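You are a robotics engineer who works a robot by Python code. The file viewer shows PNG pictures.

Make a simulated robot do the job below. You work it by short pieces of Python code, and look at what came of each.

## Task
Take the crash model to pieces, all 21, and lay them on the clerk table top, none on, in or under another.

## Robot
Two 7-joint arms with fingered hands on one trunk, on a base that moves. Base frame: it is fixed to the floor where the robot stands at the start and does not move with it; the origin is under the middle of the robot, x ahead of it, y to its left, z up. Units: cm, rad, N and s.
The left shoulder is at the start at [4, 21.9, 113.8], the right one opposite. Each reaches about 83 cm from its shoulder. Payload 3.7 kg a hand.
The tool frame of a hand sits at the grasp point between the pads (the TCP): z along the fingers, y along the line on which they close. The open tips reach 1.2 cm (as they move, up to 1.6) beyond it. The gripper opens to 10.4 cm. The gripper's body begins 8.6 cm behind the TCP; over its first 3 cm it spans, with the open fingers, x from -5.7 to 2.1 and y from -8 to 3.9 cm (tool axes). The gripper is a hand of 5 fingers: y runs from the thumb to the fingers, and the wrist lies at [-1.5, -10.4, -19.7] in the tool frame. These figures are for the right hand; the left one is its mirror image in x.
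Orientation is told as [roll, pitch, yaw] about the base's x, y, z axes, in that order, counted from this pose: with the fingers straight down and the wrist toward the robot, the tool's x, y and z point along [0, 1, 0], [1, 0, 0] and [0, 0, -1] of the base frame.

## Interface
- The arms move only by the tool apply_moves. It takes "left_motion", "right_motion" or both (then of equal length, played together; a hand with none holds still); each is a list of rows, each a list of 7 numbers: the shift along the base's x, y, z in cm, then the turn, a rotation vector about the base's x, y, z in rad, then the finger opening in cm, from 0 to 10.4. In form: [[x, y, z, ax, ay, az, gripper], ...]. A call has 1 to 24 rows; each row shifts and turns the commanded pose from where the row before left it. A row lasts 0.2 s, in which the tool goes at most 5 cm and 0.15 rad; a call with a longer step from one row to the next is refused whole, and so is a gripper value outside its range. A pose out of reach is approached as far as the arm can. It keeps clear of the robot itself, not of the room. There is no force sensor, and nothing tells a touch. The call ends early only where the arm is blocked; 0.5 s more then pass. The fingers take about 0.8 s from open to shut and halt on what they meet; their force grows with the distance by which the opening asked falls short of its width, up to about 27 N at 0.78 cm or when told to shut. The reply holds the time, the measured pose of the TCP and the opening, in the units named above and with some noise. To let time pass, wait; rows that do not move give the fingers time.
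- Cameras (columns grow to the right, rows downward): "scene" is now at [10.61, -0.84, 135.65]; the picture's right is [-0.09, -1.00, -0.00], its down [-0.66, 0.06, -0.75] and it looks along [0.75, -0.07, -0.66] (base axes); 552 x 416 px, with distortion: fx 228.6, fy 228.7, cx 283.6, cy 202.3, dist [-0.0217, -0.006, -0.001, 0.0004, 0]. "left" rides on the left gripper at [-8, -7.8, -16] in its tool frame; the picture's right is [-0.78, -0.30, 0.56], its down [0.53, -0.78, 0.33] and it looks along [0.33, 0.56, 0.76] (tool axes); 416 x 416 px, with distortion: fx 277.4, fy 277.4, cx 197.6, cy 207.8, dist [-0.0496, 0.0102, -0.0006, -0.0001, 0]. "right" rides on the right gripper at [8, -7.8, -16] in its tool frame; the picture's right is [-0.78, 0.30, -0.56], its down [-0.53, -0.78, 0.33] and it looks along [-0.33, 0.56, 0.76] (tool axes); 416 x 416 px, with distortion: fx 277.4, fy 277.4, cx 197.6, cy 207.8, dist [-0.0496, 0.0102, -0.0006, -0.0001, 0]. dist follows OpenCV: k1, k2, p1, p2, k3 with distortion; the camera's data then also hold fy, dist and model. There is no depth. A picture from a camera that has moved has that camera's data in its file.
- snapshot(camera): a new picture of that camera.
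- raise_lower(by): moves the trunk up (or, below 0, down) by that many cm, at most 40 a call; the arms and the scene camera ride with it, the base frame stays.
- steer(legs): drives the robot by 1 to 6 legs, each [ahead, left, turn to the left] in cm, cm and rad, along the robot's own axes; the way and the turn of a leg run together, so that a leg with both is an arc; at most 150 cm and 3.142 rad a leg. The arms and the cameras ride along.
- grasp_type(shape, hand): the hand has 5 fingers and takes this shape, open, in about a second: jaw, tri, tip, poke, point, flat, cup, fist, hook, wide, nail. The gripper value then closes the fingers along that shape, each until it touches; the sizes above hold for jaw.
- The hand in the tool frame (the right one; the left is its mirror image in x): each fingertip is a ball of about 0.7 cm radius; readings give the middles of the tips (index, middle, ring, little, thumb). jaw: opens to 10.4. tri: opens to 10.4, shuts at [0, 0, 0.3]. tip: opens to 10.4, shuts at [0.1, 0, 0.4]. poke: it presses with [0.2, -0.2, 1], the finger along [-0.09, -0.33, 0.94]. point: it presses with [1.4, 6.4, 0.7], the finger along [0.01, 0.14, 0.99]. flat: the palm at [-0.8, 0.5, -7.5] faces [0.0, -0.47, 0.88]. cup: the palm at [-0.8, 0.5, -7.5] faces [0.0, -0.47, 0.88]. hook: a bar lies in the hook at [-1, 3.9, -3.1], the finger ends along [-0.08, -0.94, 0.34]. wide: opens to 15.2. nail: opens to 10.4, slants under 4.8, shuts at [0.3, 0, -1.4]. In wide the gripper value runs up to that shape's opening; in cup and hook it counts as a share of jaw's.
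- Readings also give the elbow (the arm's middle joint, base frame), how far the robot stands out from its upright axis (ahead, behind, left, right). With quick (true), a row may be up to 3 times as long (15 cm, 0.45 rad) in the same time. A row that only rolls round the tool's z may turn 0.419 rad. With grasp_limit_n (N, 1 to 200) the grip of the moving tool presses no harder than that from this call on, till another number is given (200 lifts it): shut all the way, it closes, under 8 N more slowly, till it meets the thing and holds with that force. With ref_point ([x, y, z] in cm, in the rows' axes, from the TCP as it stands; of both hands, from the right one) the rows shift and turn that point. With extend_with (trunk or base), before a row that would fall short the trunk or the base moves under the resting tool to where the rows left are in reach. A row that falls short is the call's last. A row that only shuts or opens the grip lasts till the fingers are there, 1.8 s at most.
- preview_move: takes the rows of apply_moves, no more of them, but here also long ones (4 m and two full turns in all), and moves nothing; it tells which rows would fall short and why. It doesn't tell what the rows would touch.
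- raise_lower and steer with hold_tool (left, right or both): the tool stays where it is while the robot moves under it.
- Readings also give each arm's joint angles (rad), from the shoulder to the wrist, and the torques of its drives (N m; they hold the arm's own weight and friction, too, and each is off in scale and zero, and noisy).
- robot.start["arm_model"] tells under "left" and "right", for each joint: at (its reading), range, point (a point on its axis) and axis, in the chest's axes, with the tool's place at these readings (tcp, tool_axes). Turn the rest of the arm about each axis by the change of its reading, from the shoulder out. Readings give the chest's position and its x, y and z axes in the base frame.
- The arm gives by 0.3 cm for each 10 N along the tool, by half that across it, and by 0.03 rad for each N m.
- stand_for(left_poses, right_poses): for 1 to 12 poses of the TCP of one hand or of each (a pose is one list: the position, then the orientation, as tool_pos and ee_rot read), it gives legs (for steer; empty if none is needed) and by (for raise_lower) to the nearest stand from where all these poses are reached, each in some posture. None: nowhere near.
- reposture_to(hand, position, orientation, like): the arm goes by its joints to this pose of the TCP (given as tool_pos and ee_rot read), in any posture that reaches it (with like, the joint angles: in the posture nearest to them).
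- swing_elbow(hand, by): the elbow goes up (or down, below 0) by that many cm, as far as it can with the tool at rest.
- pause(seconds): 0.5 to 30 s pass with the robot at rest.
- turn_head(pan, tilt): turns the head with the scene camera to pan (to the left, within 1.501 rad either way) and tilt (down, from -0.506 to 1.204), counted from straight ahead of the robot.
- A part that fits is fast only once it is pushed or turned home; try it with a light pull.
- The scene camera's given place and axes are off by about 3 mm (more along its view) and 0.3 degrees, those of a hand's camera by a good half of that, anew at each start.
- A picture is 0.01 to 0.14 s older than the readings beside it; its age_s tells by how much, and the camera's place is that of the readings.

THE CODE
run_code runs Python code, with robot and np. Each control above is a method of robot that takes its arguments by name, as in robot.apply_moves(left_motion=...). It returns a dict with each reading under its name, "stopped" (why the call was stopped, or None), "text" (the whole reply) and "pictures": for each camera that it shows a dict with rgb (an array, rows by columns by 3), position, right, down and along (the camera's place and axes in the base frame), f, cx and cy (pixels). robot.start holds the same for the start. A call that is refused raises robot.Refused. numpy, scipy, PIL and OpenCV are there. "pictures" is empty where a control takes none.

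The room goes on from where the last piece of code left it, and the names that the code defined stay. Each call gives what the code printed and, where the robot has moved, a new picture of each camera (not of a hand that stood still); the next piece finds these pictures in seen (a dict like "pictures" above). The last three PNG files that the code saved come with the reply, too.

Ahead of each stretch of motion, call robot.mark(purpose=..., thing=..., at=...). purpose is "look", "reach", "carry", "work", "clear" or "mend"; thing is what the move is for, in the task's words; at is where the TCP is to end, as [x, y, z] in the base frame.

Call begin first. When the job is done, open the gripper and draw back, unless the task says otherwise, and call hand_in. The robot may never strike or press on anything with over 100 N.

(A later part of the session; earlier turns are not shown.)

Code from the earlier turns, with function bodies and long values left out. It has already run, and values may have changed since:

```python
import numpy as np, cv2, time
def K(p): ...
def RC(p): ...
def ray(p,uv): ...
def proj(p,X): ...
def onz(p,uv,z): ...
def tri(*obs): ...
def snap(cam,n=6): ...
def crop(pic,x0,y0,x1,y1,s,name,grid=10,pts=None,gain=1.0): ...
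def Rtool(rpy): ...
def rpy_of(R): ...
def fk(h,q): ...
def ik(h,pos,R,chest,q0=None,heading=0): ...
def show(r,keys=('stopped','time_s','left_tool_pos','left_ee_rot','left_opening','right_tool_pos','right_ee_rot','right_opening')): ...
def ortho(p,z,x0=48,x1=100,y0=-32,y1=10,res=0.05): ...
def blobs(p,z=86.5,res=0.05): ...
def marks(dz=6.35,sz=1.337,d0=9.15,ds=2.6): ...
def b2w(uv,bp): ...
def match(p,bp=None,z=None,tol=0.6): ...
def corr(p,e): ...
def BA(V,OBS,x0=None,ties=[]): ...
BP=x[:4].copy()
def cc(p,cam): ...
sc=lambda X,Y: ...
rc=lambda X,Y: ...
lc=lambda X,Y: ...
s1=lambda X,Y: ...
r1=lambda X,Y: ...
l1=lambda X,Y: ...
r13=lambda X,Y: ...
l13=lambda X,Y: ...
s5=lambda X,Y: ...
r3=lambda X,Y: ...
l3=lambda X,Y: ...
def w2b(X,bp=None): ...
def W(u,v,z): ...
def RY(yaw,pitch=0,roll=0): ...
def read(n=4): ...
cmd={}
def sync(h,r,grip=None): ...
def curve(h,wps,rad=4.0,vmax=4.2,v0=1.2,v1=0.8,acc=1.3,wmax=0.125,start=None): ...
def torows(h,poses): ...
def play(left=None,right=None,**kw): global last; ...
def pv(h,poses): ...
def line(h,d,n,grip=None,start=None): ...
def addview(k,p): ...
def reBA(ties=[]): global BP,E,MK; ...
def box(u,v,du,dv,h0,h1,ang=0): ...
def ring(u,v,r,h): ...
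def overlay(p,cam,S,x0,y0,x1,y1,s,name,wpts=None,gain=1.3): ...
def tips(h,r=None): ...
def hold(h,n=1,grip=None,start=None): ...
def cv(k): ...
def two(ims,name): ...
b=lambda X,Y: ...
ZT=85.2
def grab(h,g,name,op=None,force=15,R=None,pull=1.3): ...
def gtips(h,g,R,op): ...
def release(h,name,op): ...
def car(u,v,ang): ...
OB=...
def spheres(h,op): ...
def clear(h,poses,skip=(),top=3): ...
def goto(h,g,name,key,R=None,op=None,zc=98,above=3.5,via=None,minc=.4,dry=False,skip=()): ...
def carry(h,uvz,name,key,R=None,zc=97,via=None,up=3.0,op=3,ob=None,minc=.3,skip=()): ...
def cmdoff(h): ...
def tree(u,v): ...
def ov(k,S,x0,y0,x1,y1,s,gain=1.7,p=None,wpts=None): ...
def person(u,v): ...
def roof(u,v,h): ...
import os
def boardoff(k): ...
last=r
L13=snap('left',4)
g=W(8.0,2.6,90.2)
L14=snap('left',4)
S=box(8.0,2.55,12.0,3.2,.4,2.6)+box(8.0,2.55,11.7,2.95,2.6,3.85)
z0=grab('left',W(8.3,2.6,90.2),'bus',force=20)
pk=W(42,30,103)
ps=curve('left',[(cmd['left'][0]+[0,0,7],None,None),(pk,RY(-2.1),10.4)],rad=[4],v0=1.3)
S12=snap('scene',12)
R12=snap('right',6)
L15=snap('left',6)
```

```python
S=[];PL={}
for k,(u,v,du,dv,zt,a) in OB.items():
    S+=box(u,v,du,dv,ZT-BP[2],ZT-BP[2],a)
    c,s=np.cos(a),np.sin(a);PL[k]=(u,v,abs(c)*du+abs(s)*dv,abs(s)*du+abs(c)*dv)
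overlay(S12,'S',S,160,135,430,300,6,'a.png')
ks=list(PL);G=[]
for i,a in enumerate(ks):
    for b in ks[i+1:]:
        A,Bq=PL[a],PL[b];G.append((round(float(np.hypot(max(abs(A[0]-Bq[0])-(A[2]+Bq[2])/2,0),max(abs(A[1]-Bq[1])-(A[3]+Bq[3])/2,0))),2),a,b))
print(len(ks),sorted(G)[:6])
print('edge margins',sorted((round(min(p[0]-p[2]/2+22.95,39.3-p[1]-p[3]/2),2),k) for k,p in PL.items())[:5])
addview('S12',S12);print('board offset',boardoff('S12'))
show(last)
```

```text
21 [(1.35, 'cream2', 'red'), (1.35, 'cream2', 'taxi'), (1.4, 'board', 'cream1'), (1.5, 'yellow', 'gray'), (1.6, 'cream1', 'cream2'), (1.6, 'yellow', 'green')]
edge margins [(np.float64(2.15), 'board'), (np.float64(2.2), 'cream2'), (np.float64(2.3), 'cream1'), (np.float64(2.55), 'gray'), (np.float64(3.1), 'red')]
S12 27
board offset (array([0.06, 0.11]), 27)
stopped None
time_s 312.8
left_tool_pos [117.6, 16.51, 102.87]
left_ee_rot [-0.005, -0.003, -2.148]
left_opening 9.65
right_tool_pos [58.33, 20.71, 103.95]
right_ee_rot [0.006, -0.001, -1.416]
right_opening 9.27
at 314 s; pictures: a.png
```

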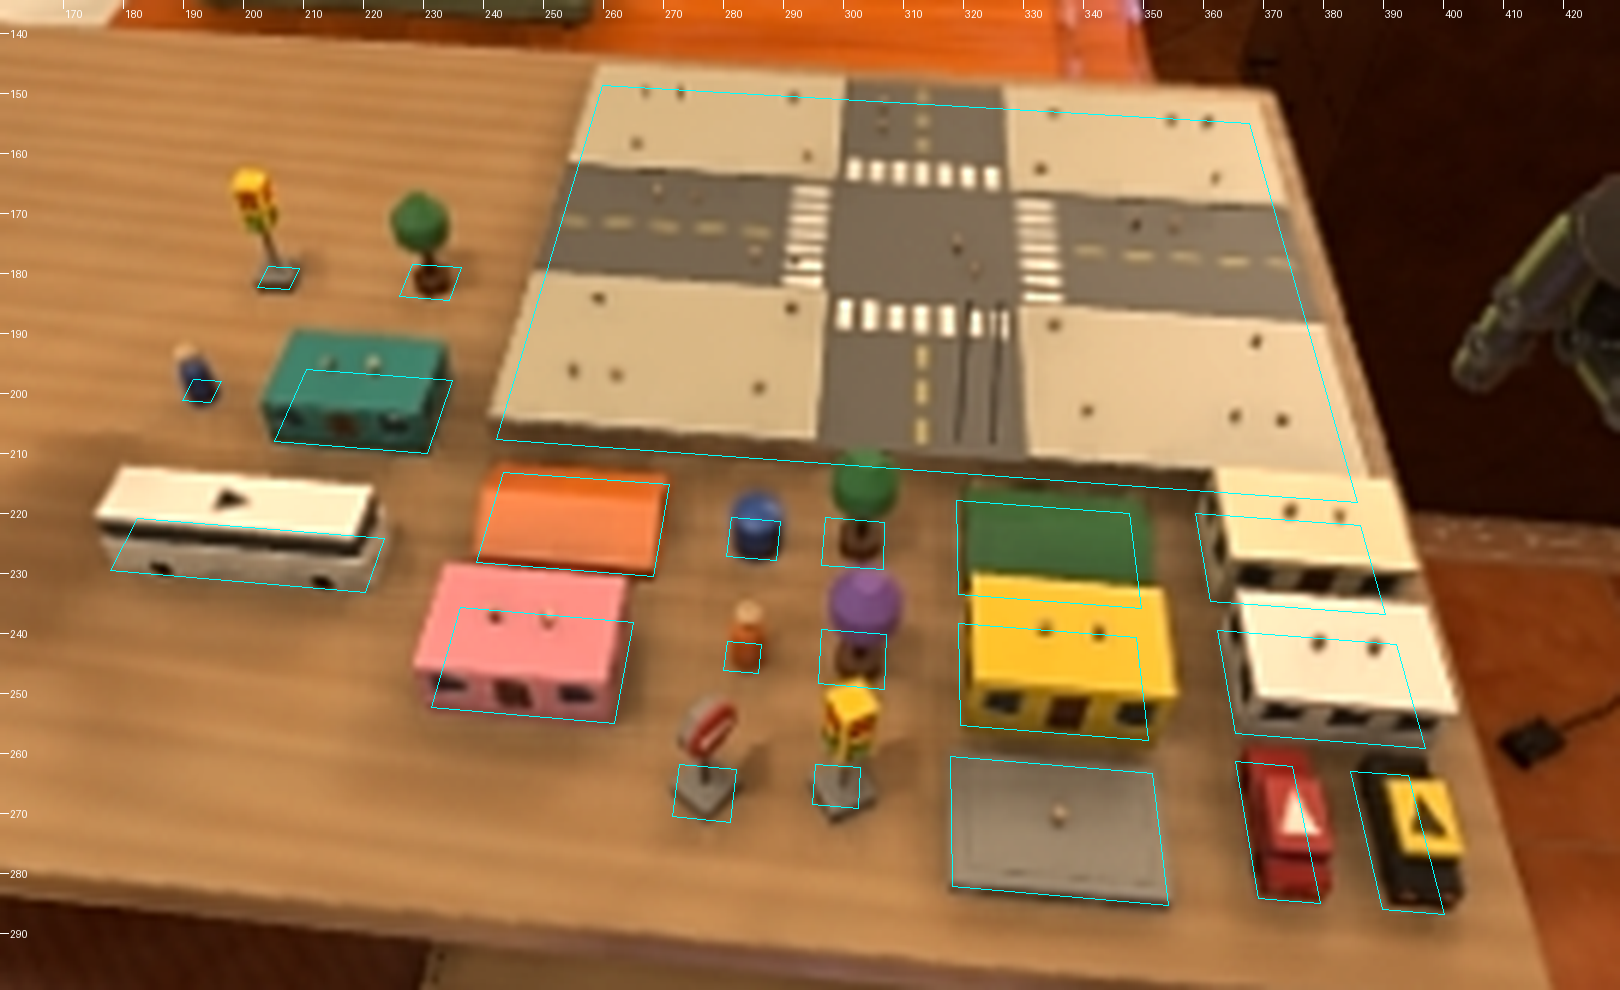

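Request:
hand_in()

```text
Handed in.
```

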